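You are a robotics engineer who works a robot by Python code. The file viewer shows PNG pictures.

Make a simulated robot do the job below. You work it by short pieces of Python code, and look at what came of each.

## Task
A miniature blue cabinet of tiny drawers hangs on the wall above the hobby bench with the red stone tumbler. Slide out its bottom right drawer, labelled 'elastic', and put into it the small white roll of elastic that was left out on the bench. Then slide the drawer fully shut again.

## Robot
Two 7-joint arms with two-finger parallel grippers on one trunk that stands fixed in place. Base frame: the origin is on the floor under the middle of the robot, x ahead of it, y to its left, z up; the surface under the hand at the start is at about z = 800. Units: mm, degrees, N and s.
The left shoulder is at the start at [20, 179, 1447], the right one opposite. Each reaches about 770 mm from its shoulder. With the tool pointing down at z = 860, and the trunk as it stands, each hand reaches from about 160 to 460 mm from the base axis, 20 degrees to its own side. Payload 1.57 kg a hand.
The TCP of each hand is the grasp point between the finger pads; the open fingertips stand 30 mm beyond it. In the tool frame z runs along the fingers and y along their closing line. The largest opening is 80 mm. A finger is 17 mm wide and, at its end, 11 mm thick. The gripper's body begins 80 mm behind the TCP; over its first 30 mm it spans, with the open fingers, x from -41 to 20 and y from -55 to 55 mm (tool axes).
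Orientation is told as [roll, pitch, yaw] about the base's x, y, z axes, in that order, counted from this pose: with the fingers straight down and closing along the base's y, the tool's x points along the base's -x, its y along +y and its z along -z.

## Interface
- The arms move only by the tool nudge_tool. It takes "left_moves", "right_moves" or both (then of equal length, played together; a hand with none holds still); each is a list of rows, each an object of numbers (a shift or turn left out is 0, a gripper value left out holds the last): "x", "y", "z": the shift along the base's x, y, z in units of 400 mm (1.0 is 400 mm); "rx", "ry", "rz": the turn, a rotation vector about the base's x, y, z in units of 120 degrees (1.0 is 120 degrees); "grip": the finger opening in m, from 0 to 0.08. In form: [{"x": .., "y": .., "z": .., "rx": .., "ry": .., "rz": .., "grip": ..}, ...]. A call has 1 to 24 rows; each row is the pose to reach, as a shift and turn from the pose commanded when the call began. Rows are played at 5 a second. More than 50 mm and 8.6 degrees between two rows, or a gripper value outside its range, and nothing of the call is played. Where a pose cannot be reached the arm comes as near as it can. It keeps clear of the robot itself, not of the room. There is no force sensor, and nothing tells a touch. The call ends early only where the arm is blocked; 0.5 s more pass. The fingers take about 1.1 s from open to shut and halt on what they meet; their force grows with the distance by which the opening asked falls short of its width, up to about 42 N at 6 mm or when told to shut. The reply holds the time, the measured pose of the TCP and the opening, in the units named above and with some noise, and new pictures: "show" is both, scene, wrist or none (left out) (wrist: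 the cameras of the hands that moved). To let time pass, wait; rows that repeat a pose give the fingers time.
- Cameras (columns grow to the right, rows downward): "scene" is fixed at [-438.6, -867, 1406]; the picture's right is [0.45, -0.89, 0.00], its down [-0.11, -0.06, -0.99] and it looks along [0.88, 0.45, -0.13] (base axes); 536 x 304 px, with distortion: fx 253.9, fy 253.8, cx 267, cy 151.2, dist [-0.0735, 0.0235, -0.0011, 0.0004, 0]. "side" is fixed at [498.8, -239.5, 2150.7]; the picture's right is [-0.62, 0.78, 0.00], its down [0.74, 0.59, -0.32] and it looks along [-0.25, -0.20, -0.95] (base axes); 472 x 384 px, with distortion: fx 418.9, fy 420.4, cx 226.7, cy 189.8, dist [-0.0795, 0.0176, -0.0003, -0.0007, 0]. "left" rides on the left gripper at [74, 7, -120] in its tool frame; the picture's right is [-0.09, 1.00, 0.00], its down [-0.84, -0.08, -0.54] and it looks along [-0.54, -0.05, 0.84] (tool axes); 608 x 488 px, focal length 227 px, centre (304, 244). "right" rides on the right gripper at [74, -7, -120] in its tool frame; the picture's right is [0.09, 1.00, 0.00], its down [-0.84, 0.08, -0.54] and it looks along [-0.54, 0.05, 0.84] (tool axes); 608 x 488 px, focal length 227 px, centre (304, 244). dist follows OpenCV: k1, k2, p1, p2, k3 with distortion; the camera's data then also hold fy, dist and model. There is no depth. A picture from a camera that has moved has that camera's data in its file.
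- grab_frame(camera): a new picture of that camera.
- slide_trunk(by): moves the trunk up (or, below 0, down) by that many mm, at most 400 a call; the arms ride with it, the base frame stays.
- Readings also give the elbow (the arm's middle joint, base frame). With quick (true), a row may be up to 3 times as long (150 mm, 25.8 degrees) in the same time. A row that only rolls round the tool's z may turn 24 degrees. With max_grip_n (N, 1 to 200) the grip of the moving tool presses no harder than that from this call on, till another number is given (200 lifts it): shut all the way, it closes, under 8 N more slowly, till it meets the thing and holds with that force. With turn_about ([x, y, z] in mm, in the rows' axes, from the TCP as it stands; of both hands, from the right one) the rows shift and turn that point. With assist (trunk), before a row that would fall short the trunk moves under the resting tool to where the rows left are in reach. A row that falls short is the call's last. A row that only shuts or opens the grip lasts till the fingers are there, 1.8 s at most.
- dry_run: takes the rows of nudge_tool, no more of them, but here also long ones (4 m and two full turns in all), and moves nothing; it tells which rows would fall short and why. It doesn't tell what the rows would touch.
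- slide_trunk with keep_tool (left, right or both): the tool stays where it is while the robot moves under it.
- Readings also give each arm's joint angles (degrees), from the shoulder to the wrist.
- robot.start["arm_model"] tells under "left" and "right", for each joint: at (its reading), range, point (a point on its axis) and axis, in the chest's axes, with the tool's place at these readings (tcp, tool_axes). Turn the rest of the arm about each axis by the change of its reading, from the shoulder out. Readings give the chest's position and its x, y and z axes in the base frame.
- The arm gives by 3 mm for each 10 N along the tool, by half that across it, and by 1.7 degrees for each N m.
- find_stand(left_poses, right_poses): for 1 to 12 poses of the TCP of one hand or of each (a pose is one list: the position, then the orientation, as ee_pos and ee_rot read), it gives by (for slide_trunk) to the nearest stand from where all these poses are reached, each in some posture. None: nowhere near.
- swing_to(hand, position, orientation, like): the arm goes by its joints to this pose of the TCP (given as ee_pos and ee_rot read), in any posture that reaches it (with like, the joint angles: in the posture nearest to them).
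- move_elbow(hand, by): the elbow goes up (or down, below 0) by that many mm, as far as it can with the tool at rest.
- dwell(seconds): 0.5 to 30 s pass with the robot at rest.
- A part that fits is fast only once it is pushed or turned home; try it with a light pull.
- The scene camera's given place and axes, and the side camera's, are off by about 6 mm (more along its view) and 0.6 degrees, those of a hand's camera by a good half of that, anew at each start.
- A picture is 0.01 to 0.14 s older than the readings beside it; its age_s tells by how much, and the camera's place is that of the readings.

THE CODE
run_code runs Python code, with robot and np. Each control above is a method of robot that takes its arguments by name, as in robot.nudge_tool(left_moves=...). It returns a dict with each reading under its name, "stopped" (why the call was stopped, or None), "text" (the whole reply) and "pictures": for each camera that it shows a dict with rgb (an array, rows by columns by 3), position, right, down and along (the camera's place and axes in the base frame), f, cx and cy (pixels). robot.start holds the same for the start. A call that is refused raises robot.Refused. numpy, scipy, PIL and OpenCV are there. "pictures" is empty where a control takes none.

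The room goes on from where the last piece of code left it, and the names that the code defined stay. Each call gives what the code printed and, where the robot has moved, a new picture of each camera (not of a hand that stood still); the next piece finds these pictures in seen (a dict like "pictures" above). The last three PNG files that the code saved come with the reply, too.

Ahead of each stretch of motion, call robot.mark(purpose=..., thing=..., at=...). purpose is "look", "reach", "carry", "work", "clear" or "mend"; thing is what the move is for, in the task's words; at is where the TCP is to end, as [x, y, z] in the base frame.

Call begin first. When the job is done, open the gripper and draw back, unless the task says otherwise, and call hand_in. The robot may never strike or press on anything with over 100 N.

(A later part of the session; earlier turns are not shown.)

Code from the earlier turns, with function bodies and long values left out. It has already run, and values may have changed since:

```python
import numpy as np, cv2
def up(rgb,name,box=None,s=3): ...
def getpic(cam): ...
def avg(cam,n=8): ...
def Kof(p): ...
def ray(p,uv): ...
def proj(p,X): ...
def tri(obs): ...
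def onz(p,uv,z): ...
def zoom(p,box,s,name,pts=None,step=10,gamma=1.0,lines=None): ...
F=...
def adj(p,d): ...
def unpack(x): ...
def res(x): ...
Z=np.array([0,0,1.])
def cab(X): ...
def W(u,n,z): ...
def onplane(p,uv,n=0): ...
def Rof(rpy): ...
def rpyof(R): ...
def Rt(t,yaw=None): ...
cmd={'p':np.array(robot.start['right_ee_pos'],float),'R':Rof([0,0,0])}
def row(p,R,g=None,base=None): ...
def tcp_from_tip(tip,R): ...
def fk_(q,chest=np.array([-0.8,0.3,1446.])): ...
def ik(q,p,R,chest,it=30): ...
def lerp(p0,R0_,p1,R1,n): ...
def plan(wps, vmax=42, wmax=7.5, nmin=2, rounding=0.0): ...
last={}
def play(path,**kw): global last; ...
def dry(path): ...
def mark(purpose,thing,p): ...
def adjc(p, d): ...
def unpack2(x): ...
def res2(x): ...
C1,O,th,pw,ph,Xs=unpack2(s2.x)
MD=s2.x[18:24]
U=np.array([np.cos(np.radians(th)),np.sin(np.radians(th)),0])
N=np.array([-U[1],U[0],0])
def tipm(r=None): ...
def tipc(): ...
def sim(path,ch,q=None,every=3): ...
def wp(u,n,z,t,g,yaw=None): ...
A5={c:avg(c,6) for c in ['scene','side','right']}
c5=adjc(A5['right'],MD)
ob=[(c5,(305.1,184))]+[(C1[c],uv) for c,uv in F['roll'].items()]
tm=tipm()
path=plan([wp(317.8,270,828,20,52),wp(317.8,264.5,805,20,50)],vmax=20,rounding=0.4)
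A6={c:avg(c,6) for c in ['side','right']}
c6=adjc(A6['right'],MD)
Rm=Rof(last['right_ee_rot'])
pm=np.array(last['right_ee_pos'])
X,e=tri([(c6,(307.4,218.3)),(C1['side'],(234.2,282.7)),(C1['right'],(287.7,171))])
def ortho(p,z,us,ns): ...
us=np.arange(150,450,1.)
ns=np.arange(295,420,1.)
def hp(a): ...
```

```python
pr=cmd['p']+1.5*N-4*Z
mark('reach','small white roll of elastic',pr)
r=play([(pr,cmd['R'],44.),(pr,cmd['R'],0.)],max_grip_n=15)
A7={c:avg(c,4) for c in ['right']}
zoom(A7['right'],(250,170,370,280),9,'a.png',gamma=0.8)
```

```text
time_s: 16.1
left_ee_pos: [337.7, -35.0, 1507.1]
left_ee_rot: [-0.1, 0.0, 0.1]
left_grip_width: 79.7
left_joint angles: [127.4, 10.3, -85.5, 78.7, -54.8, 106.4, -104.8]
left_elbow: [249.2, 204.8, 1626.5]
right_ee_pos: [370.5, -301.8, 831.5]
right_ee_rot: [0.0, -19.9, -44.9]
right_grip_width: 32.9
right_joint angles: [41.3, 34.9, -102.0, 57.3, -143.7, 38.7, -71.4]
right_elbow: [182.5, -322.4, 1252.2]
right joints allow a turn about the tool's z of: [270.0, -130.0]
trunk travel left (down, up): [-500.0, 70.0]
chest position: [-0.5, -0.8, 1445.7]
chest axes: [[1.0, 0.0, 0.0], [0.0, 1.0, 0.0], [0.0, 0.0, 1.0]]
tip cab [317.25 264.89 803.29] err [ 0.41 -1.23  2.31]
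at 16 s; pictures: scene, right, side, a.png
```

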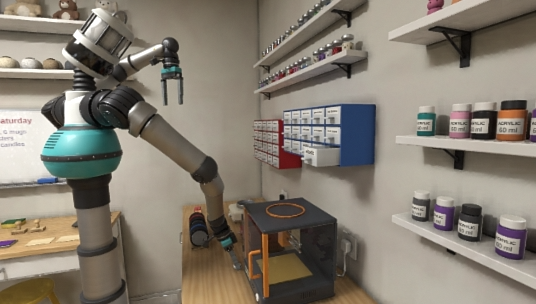

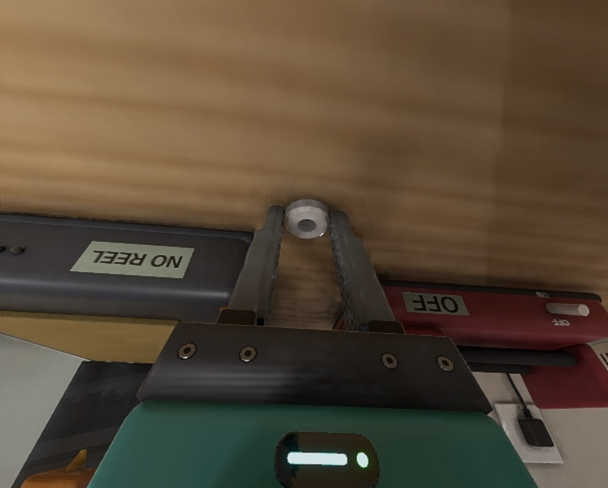

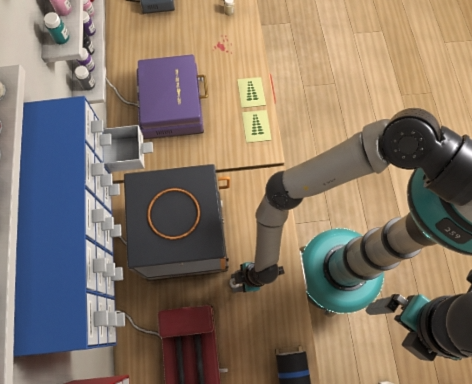

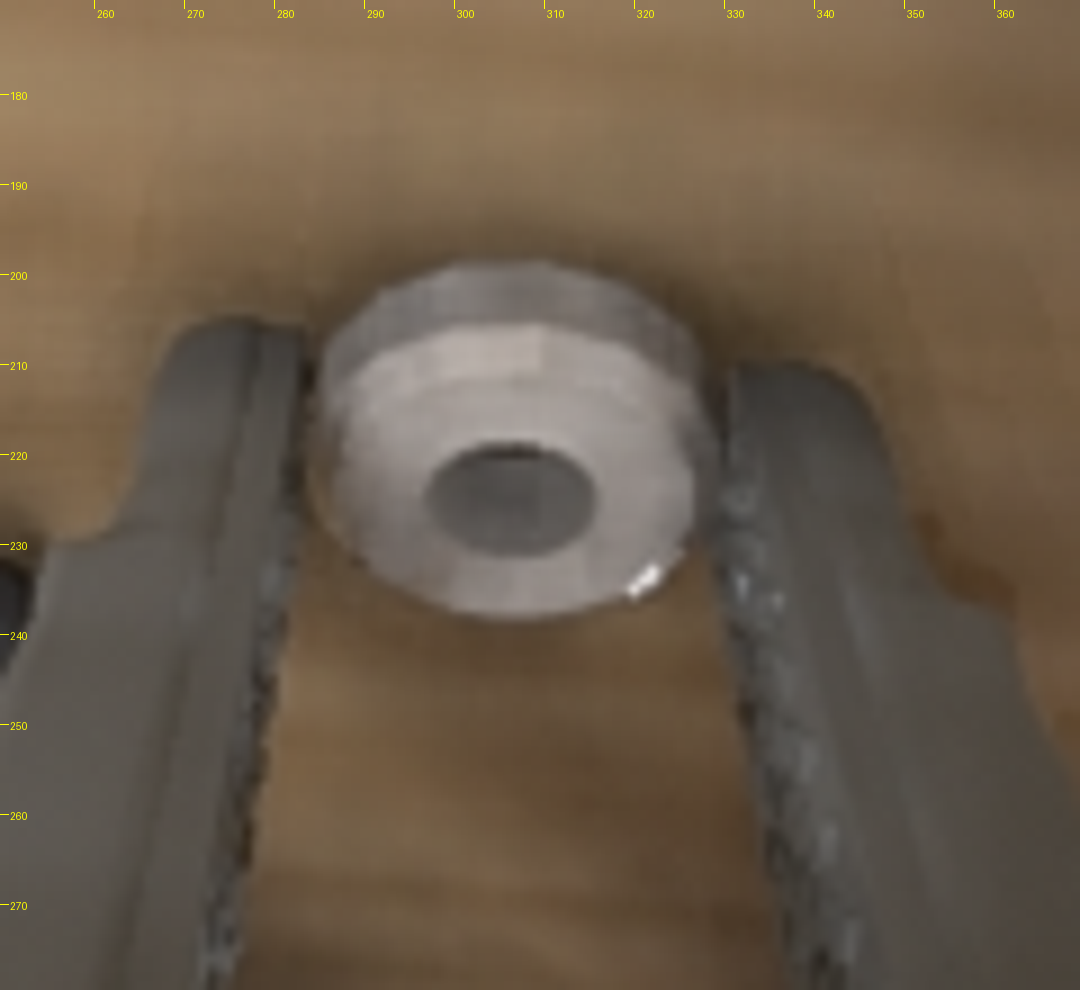

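```python
ch=np.array(last['chest position'])
way=[wp(318,280,860,22,0),wp(322,292,930,25,0),wp(322,270,1150,32,0),wp(120,130,1335,30,0),wp(45.5,62,1345,22,0)]
path=plan(way,rounding=0.6)
dry(path);q=sim(path,ch,every=1)
path2=plan(way+[wp(45.5,48,1310,20,0),wp(45.5,40,1271,20,0)],rounding=0.3)
print(len(path2));print(robot.dry_run(right_moves=[row(p,R,g) for p,R,g in way+[wp(45.5,48,1310,20,0),wp(45.5,40,1271,20,0)]])['text'])
q=sim([wp(45.5,48,1310,20,0),wp(45.5,40,1271,20,0)],ch,q,1)
```

```text
20 every row is in reach
0 tip [318. 270. 816.] [  42.   38. -102.   64. -147.   43.  -68.] 0.0 elb [ 160.  385. 1258.]
1 tip [318. 277. 847.] [  44.   43. -102.   76. -150.   50.  -64.] 0.0 elb [ 142.  372. 1276.]
2 tip [320. 285. 888.] [  47.   48. -101.   89. -152.   58.  -61.] 0.0 elb [ 125.  360. 1296.]
3 tip [321. 289. 930.] [  51.   52. -101.   99. -153.   65.  -60.] 0.0 elb [ 112.  352. 1314.]
4 tip [322. 288. 972.] [  54.   56. -100.  108. -152.   71.  -61.] 0.0 elb [ 100.  345. 1333.]
5 tip [ 322.  284. 1014.] [  58.   60.  -99.  115. -149.   77.  -62.] 0.0 elb [  89.  340. 1351.]
6 tip [ 322.  279. 1055.] [  62.   63.  -97.  121. -146.   82.  -64.] 0.0 elb [  79.  337. 1368.]
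7 tip [ 322.  275. 1097.] [  66.   65.  -95.  126. -143.   87.  -66.] 0.0 elb [  71.  336. 1385.]
8 tip [ 318.  269. 1137.] [  71.   68.  -92.  130. -138.   90.  -69.] 0.0 elb [  61.  336. 1400.]
9 tip [ 301.  255. 1168.] [  74.   74.  -90.  132. -134.   91.  -74.] 0.0 elb [  37.  343. 1416.]
10 tip [ 274.  237. 1194.] [  77.   81.  -88.  132. -130.   88.  -81.] 0.0 elb [   6.  358. 1431.]
11 tip [ 247.  218. 1219.] [  80.   87.  -85.  131. -125.   87.  -89.] 0.0 elb [ -21.  375. 1441.]
12 tip [ 220.  199. 1244.] [  83.   93.  -82.  129. -120.   86.  -98.] 0.0 elb [ -41.  392. 1448.]
13 tip [ 192.  180. 1269.] [  86.   97.  -80.  125. -116.   86. -107.] 0.0 elb [ -56.  407. 1451.]
14 tip [ 165.  161. 1294.] [  88.   99.  -77.  120. -112.   87. -116.] 0.0 elb [ -65.  416. 1453.]
15 tip [ 138.  142. 1318.] [  90.  100.  -74.  113. -109.   88. -124.] 0.0 elb [ -69.  421. 1454.]
16 tip [ 109.  119. 1334.] [  91.   99.  -71.  104. -107.   90. -134.] 0.0 elb [ -67.  418. 1454.]
17 tip [  80.   93. 1340.] [  92.   96.  -70.   91. -106.   92. -144.] 0.0 elb [ -57.  407. 1455.]
18 tip [  57.   72. 1343.] [  92.   93.  -68.   79. -107.   94. -153.] 0.0 elb [ -43.  394. 1457.]
19 tip [  45.   62. 1345.] [  93.   90.  -67.   72. -108.   95. -157.] 0.0 elb [ -34.  386. 1458.]
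22
every row is in reach
0 tip [  45.   48. 1310.] [  90.   88.  -70.   66. -106.   90. -159.] 0.0 elb [ -25.  378. 1455.]
1 tip [  45.   40. 1271.] [  85.   88.  -74.   65. -102.   82. -159.] 0.0 elb [ -25.  379. 1451.]
at 16 s; pictures: scene, side
```

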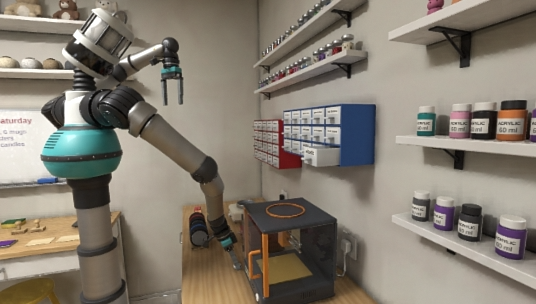

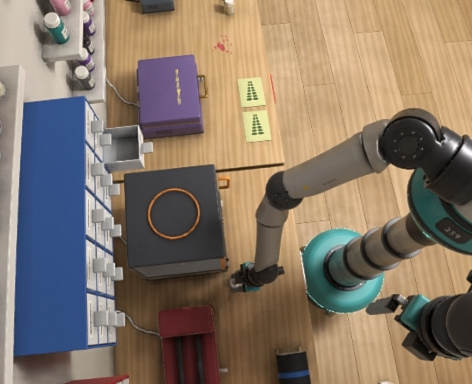

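```python
way=[wp(318,280,860,22,0),wp(322,295,930,25,0),wp(322,277,1150,32,0),wp(120,132,1342,30,0),wp(45.5,60,1345,22,0)]
path=plan(way,rounding=0.6)
mark('carry','small white roll of elastic',path[-1][0])
r=play(path)
A8={c:avg(c,6) for c in ['scene','side','right']}
zoom(A8['right'],(215,130,395,300),7,'a.png',gamma=0.8)
zoom(A8['side'],(75,90,175,190),10,'b.png')
zoom(A8['scene'],(265,70,375,185),10,'c.png')
```

```text
time_s: 20.6
left_ee_pos: [337.7, -34.8, 1507.2]
left_ee_rot: [-0.1, -0.1, 0.1]
left_grip_width: 79.7
left_joint angles: [127.4, 10.3, -85.5, 78.7, -54.8, 106.5, -104.8]
left_elbow: [251.7, 203.9, 1623.8]
right_ee_pos: [319.0, -638.1, 1373.2]
right_ee_rot: [0.0, -22.2, -44.9]
right_grip_width: 33.0
right_joint angles: [88.5, 90.3, -61.9, 71.6, -107.8, 94.7, -158.2]
right_elbow: [42.0, -468.9, 1459.4]
right joints allow a turn about the tool's z of: [330.0, -10.0]
trunk travel left (down, up): [-500.0, 70.0]
chest position: [-0.5, -0.7, 1445.5]
chest axes: [[1.0, 0.0, 0.0], [0.0, 1.0, 0.0], [0.0, 0.0, 1.0]]
tip cab [  43.21   62.15 1345.42] err [-3.23 -0.05  0.38]
at 21 s; pictures: scene, right, side, a.png, b.png, c.png
```

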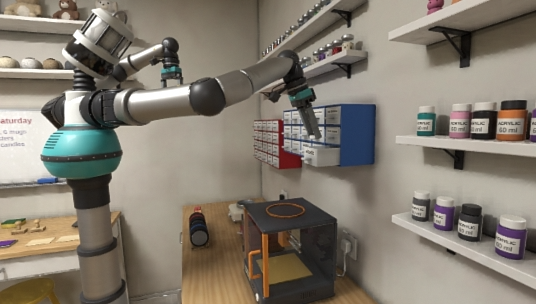

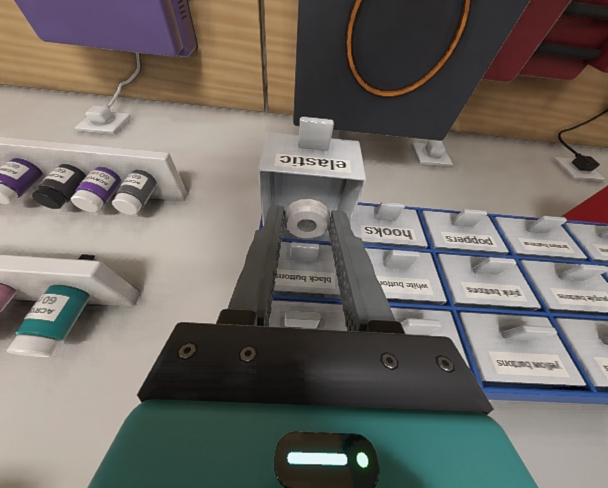

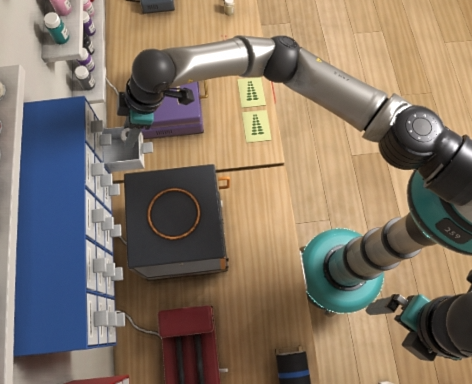

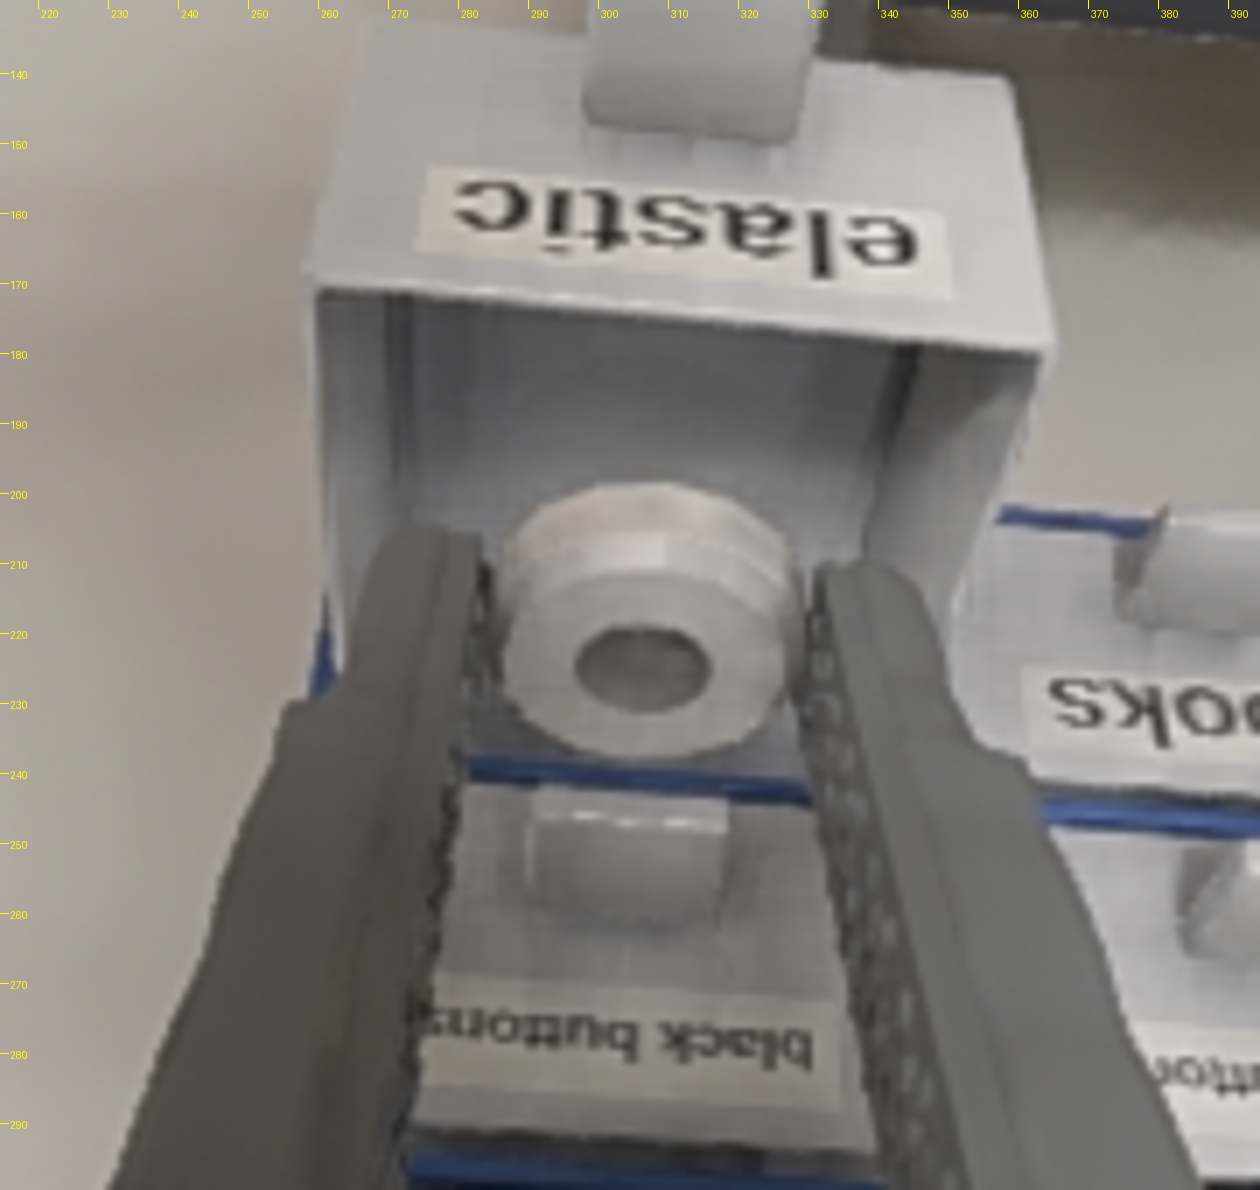

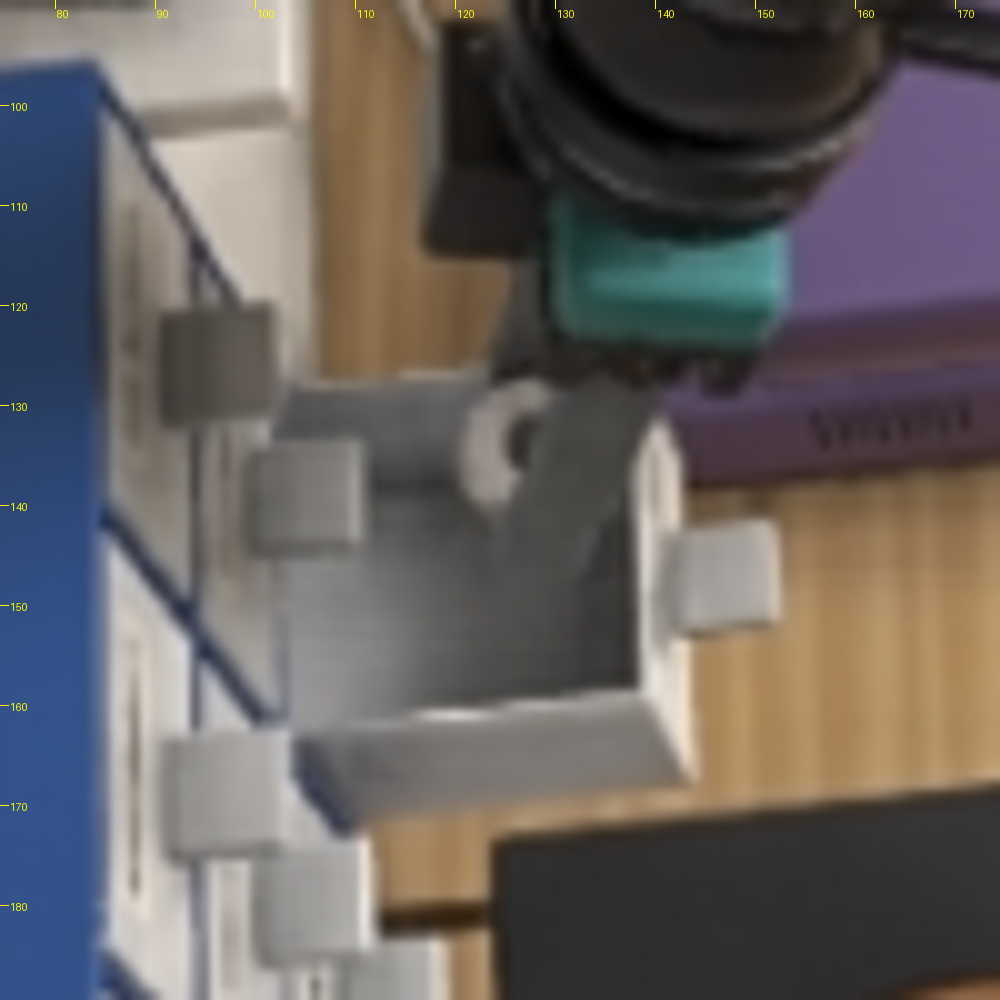

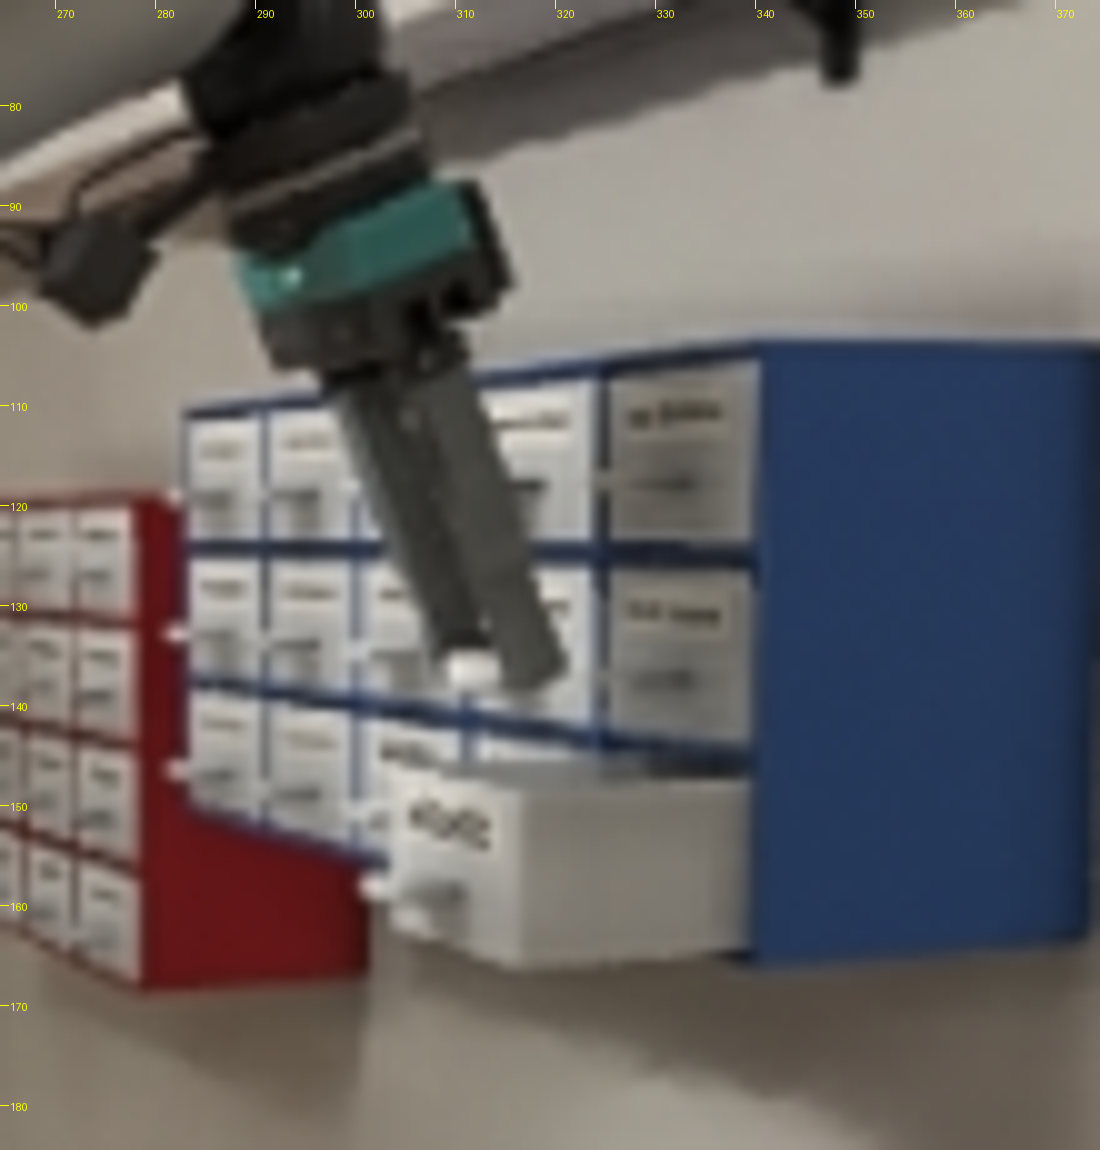

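```python
c8=adjc(A8['right'],MD)
Rm=Rof(last['right_ee_rot']);pm=np.array(last['right_ee_pos'])
print('cam in tool',Rm.T@(A8['right']['position']-pm))
print('rim',[cab(onz(c8,uv,1316.2)) for uv in [(258,168.5),(365.3,178),(259.8,171),(363,180)]])
print('front bottom',cab(onplane(c8,(358.3,140.3),78)))
print('grid',[cab(onplane(c8,uv,0)) for uv in [(300,240.3),(300,298.3),(380,246.8)]])
print('floor edges',[cab(onz(c8,uv,1265.5)) for uv in [(271.7,180),(343.5,182)]])
print('side view front',[cab(onz(C1['side'],uv,1316.2)) for uv in [(139.5,158.5)]], cab(onz(C1['side'],(152,146.5),1285)))
```

```text
cam in tool [  72.82   -6.94 -121.2 ]
rim [array([   2.4 ,   78.66, 1316.2 ]), array([  83.64,   79.13, 1316.2 ]), array([   3.58,   76.56, 1316.2 ]), array([  82.48,   77.09, 1316.2 ])]
front bottom [  84.28   78.   1262.41]
grid [array([  39.73,    0.  , 1321.92]), array([  42.39,   -0.  , 1383.79]), array([ 123.22,   -0.  , 1322.29])]
floor edges [array([   5.24,   26.82, 1265.5 ]), array([  81.01,   32.82, 1265.5 ])]
side view front [array([  84.26,   78.82, 1316.2 ])] [  44.68  102.83 1285.  ]
at 21 s; pictures: none, as the robot has not moved
```

```python
path=plan([wp(45,49,1319,20,0),wp(44.8,39.5,1270,20,0)],vmax=17,rounding=0.4)
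mark('carry','small white roll of elastic',path[-1][0])
r=play(path)
A9={c:avg(c,6) for c in ['scene','side','right']}
zoom(A9['right'],(215,160,395,330),7,'a.png',gamma=0.8)
zoom(A9['side'],(75,90,175,190),10,'b.png',gamma=0.7)
zoom(A9['scene'],(265,70,375,185),10,'c.png')
```

```text
time_s: 22.3
left_ee_pos: [337.6, -34.8, 1507.2]
left_ee_rot: [-0.1, 0.0, 0.1]
left_grip_width: 79.7
left_joint angles: [127.4, 10.3, -85.5, 78.6, -54.8, 106.5, -104.8]
left_elbow: [251.7, 203.9, 1623.8]
right_ee_pos: [336.2, -652.5, 1298.6]
right_ee_rot: [0.1, -20.2, -44.9]
right_grip_width: 33.0
right_joint angles: [79.3, 88.7, -67.8, 65.5, -102.3, 81.6, -159.0]
right_elbow: [58.0, -469.1, 1447.8]
right joints allow a turn about the tool's z of: [330.0, -10.0]
trunk travel left (down, up): [-500.0, 70.0]
chest position: [-0.6, -0.6, 1445.5]
chest axes: [[1.0, 0.0, 0.0001], [0.0, 1.0, -0.0001], [-0.0001, 0.0001, 1.0]]
tip cab [  45.26   40.78 1270.45] err [-0.71  1.24  0.41]
at 22 s; pictures: scene, right, side, a.png, b.png, c.png
```

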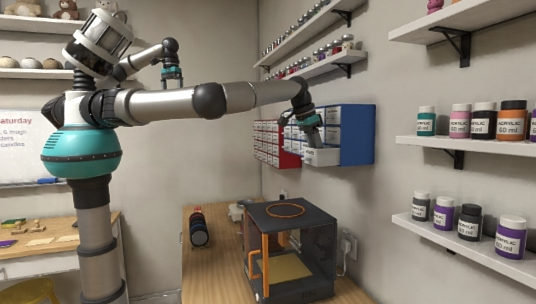

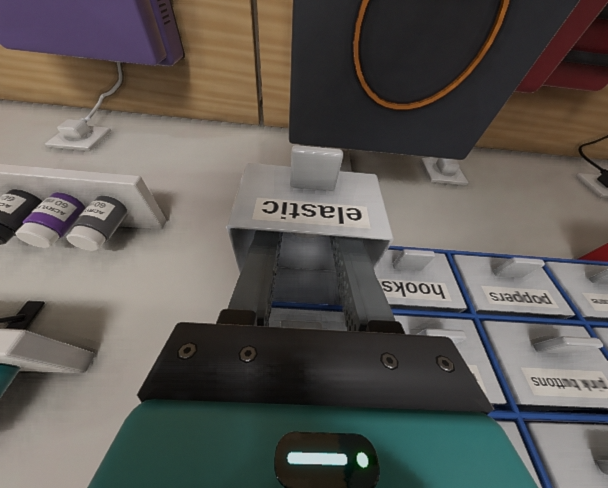

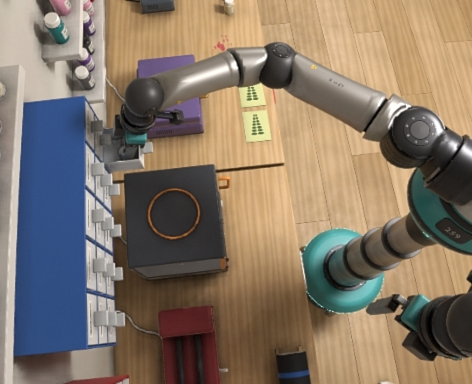

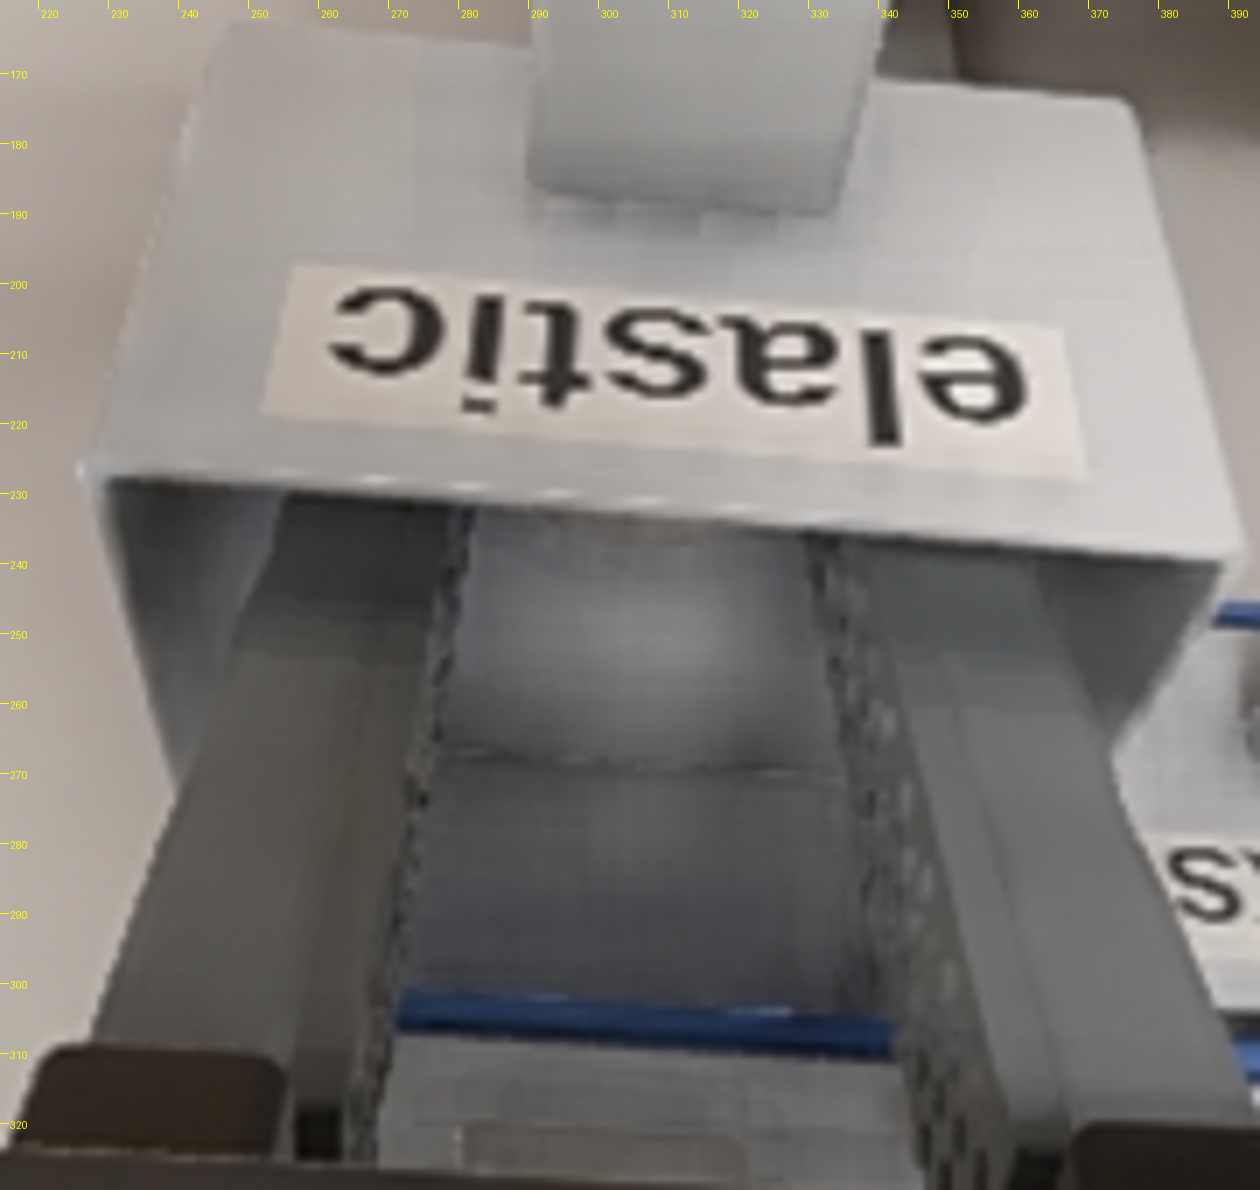

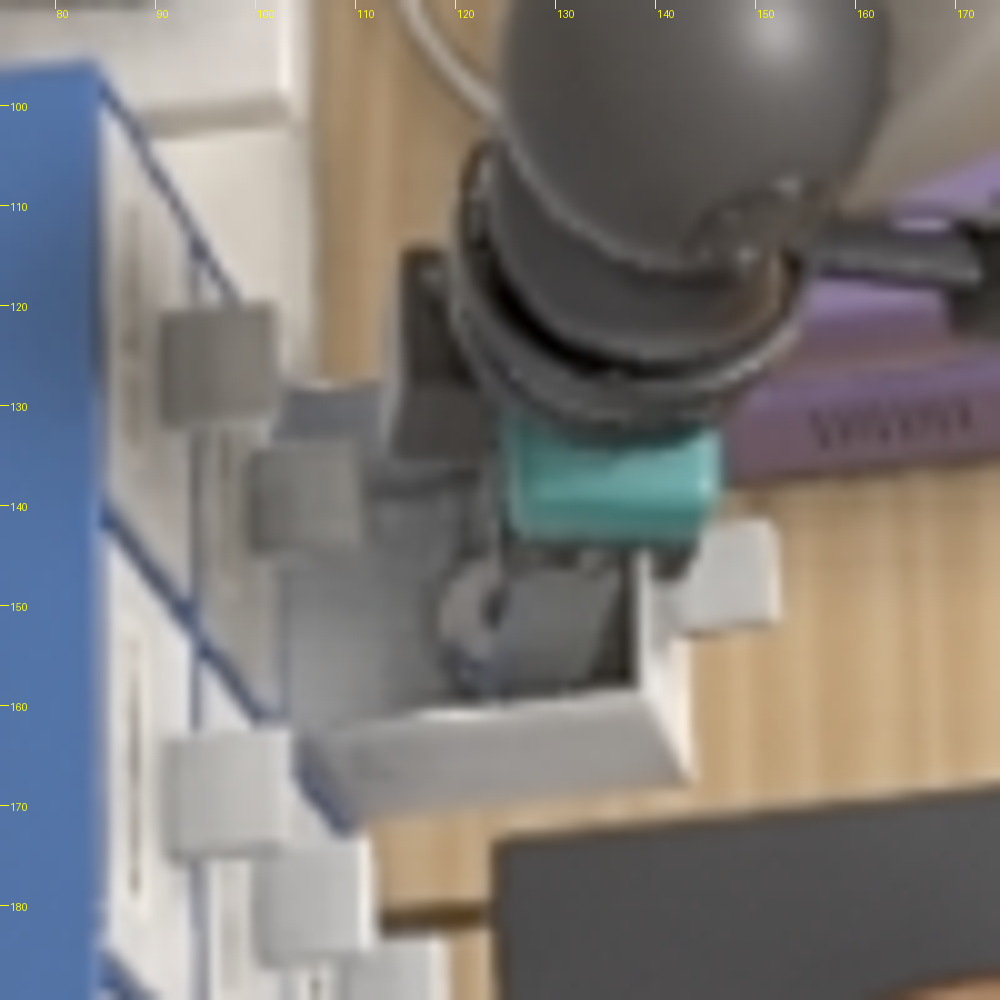

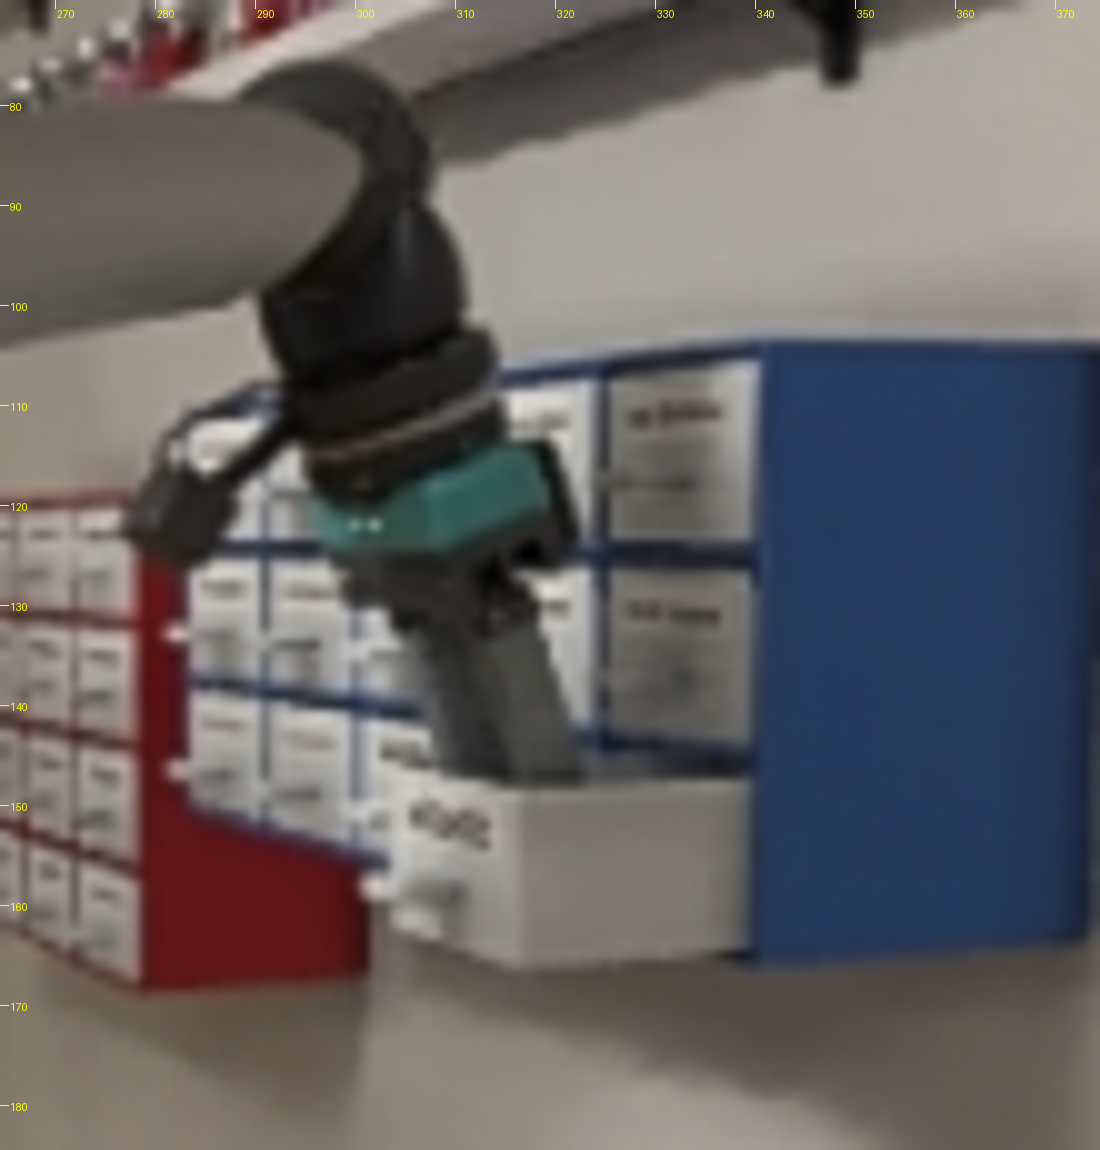

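```python
way=[wp(44.8,53,1326,21,41),wp(44.8,85,1350,33,43),wp(44.8,113,1322,49,46),wp(44.8,104,1281,60,46)]
mark('clear','small white roll of elastic',way[0][0])
r=play([(cmd['p'],cmd['R'],41.)])
path=plan(way,vmax=22,wmax=6,rounding=0.5)
for p,R,g in path: print(cab(p+30*R[:,2]).round(1),rpyof(R).round(),round(g))
dry(path)
if r['right_grip_width']>38:
    mark('reach',"drawer labelled 'elastic'",path[-1][0])
    r=play(path)
A10={c:avg(c,6) for c in ['scene','side','right']}
zoom(A10['right'],(215,165,395,305),7,'a.png',gamma=0.8)
zoom(A10['side'],(85,110,175,190),12,'b.png',gamma=0.7)
```

```text
time_s: 22.9
left_ee_pos: [337.4, -34.9, 1507.2]
left_ee_rot: [-0.1, -0.1, 0.1]
left_grip_width: 79.7
left_joint angles: [127.4, 10.3, -85.5, 78.6, -54.8, 106.5, -104.8]
left_elbow: [251.7, 203.9, 1623.8]
right_ee_pos: [335.9, -653.6, 1298.5]
right_ee_rot: [0.1, -20.4, -44.9]
right_grip_width: 40.9
right_joint angles: [79.2, 88.8, -67.9, 65.7, -102.2, 81.4, -158.8]
right_elbow: [50.5, -466.8, 1451.0]
right joints allow a turn about the tool's z of: [330.0, -10.0]
trunk travel left (down, up): [-499.0, 71.0]
chest position: [-0.8, -0.7, 1445.5]
chest axes: [[1.0, 0.0, 0.0002], [0.0, 1.0, -0.0001], [-0.0002, 0.0001, 1.0]]
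tip cab [  44.27   40.12 1270.38] err [-1.01  0.14  0.31]
[  44.8   41.5 1278.2] [  0. -20. -45.] 41
[  44.8   45.4 1294.7] [  0. -20. -45.] 41
[  44.8   51.2 1315.8] [  0. -21. -45.] 41
[  44.8   62.2 1332.2] [ -0. -25. -45.] 42
[  44.8   77.7 1343.5] [  0. -30. -45.] 43
[  44.8   90.7 1343.1] [ -0. -36. -45.] 44
[  44.8  101.4 1333.1] [ -0. -43. -45.] 45
[  44.8  109.7 1321.1] [ -0. -48. -45.] 46
[  44.8  108.8 1303.4] [  0. -54. -45.] 46
[  44.8  105.6 1288.5] [ -0. -58. -45.] 46
[  44.8  104.  1281. ] [ -0. -60. -45.] 46
11 every row is in reach
time_s: 25.5
left_ee_pos: [337.6, -34.9, 1507.2]
left_ee_rot: [-0.1, 0.0, 0.1]
left_grip_width: 79.7
left_joint angles: [127.6, 10.2, -85.4, 78.2, -54.7, 106.8, -105.0]
left_elbow: [247.6, 204.8, 1622.8]
right_ee_pos: [280.0, -597.1, 1295.8]
right_ee_rot: [-0.1, -60.2, -45.1]
right_grip_width: 46.0
right_joint angles: [88.0, 122.6, -98.1, 122.5, -151.6, 47.4, -106.8]
right_elbow: [-114.4, -438.2, 1443.5]
right joints allow a turn about the tool's z of: [340.0, -90.0]
trunk travel left (down, up): [-499.0, 71.0]
chest position: [0.3, -1.2, 1443.5]
chest axes: [[1.0, 0.0, 0.0001], [0.0, 1.0, 0.0], [-0.0001, 0.0, 1.0]]
tip cab [  44.47  104.02 1280.89] err [-0.23 -0.13 -0.2 ]
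at 25 s; pictures: scene, right, side, a.png, b.png
```

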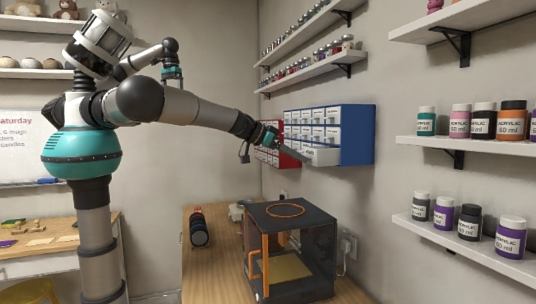

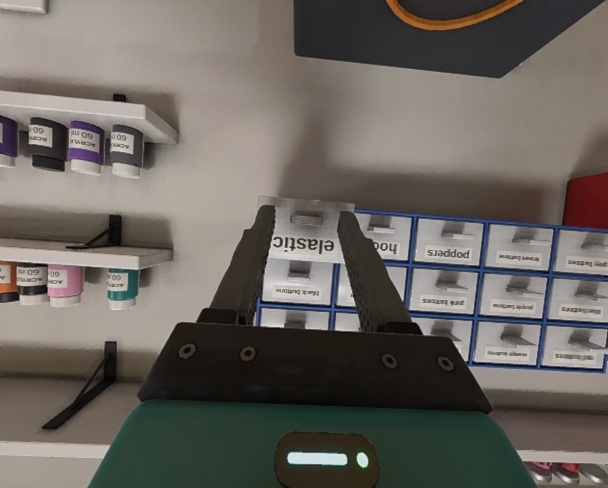

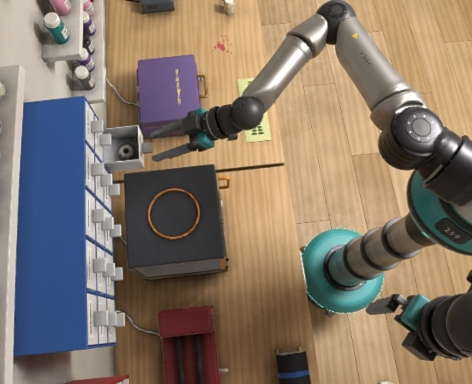

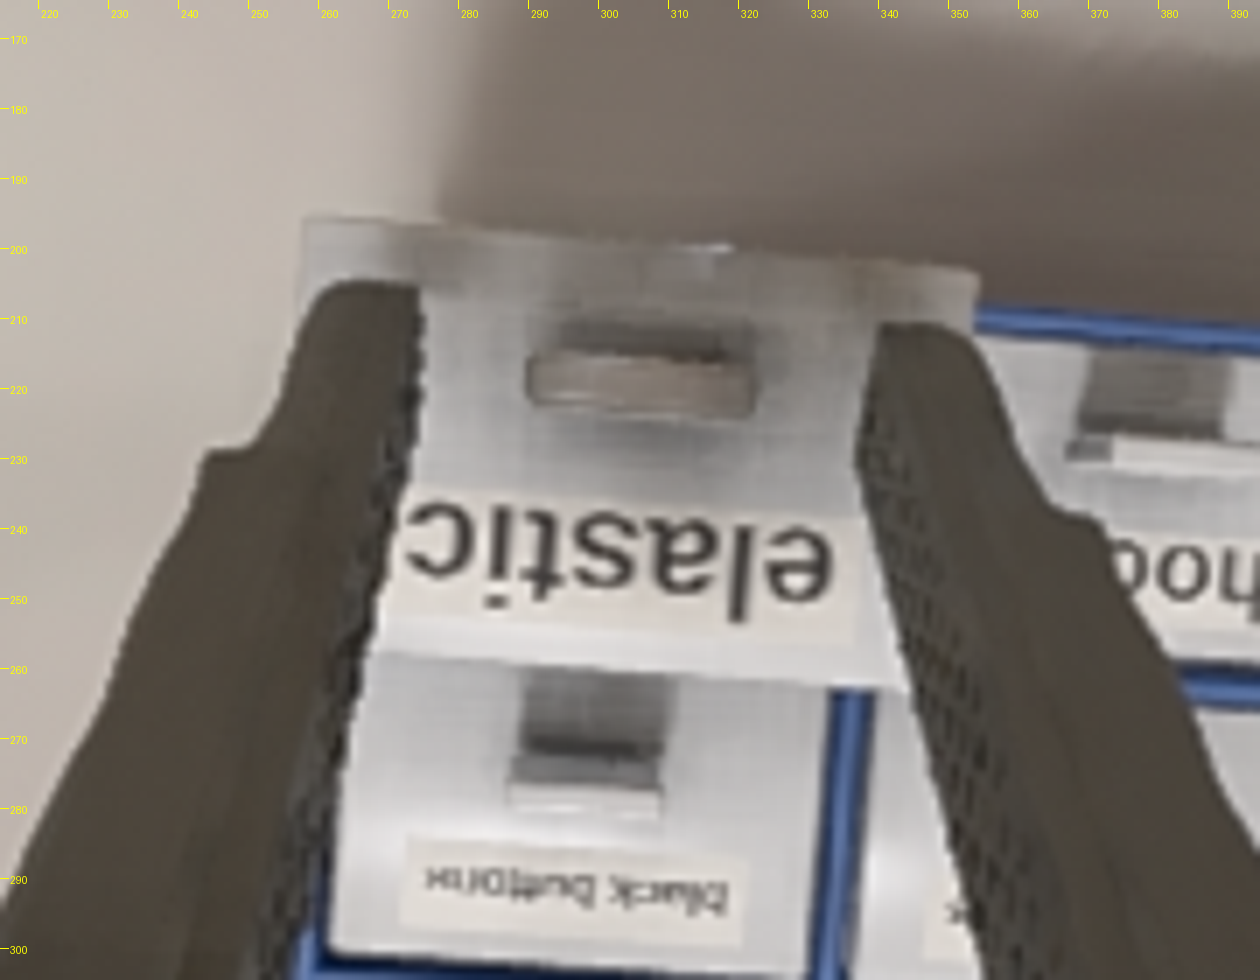

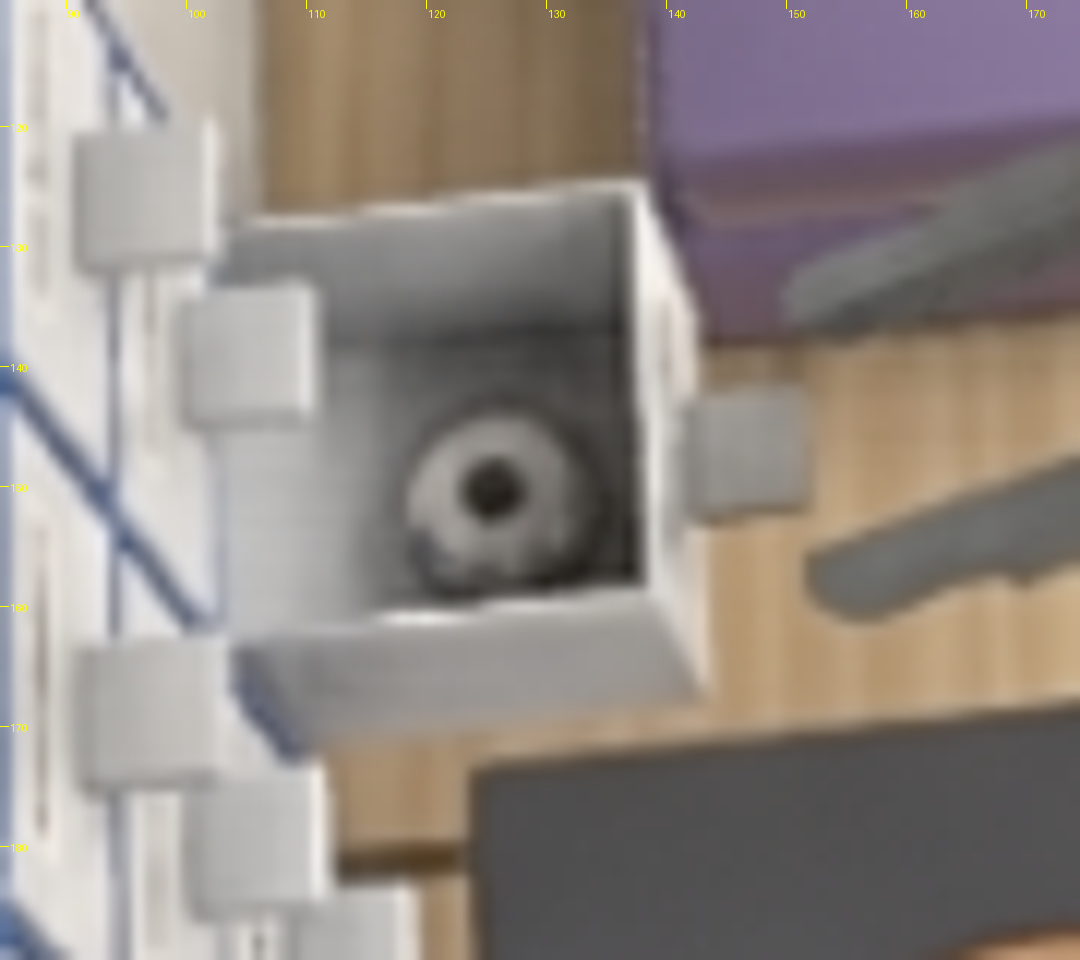

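```python
ns=[96,86,75,61,47,33,21,12,6,2]
path=[wp(44.8,n,1281,60,46) for n in ns]
mark('work',"drawer labelled 'elastic'",path[-1][0])
r=play(path)
A11={c:avg(c,6) for c in ['scene','side','right']}
zoom(A11['right'],(235,165,375,285),9,'a.png',gamma=0.8)
zoom(A11['side'],(85,115,165,185),12,'b.png')
zoom(A11['scene'],(275,115,365,185),12,'c.png')
```

```text
time_s: 27.8
left_ee_pos: [337.5, -33.9, 1507.7]
left_ee_rot: [-0.1, -0.1, 0.1]
left_grip_width: 79.7
left_joint angles: [127.7, 10.1, -85.4, 77.9, -54.7, 107.0, -105.1]
left_elbow: [250.5, 203.9, 1621.8]
right_ee_pos: [350.2, -667.6, 1294.7]
right_ee_rot: [-0.2, -59.9, -45.0]
right_grip_width: 45.9
right_joint angles: [85.6, 106.0, -95.1, 96.5, -142.8, 39.2, -114.6]
right_elbow: [-35.1, -468.2, 1445.0]
right joints allow a turn about the tool's z of: [330.0, -110.0]
trunk travel left (down, up): [-499.0, 71.0]
chest position: [-1.0, 0.5, 1442.7]
chest axes: [[1.0, 0.0, 0.0007], [0.0, 1.0, -0.0005], [-0.0007, 0.0005, 1.0]]
tip cab [  44.33    4.61 1279.65] err [-2.1   1.56 -1.3 ]
at 28 s; pictures: scene, right, side, a.png, b.png, c.png
```

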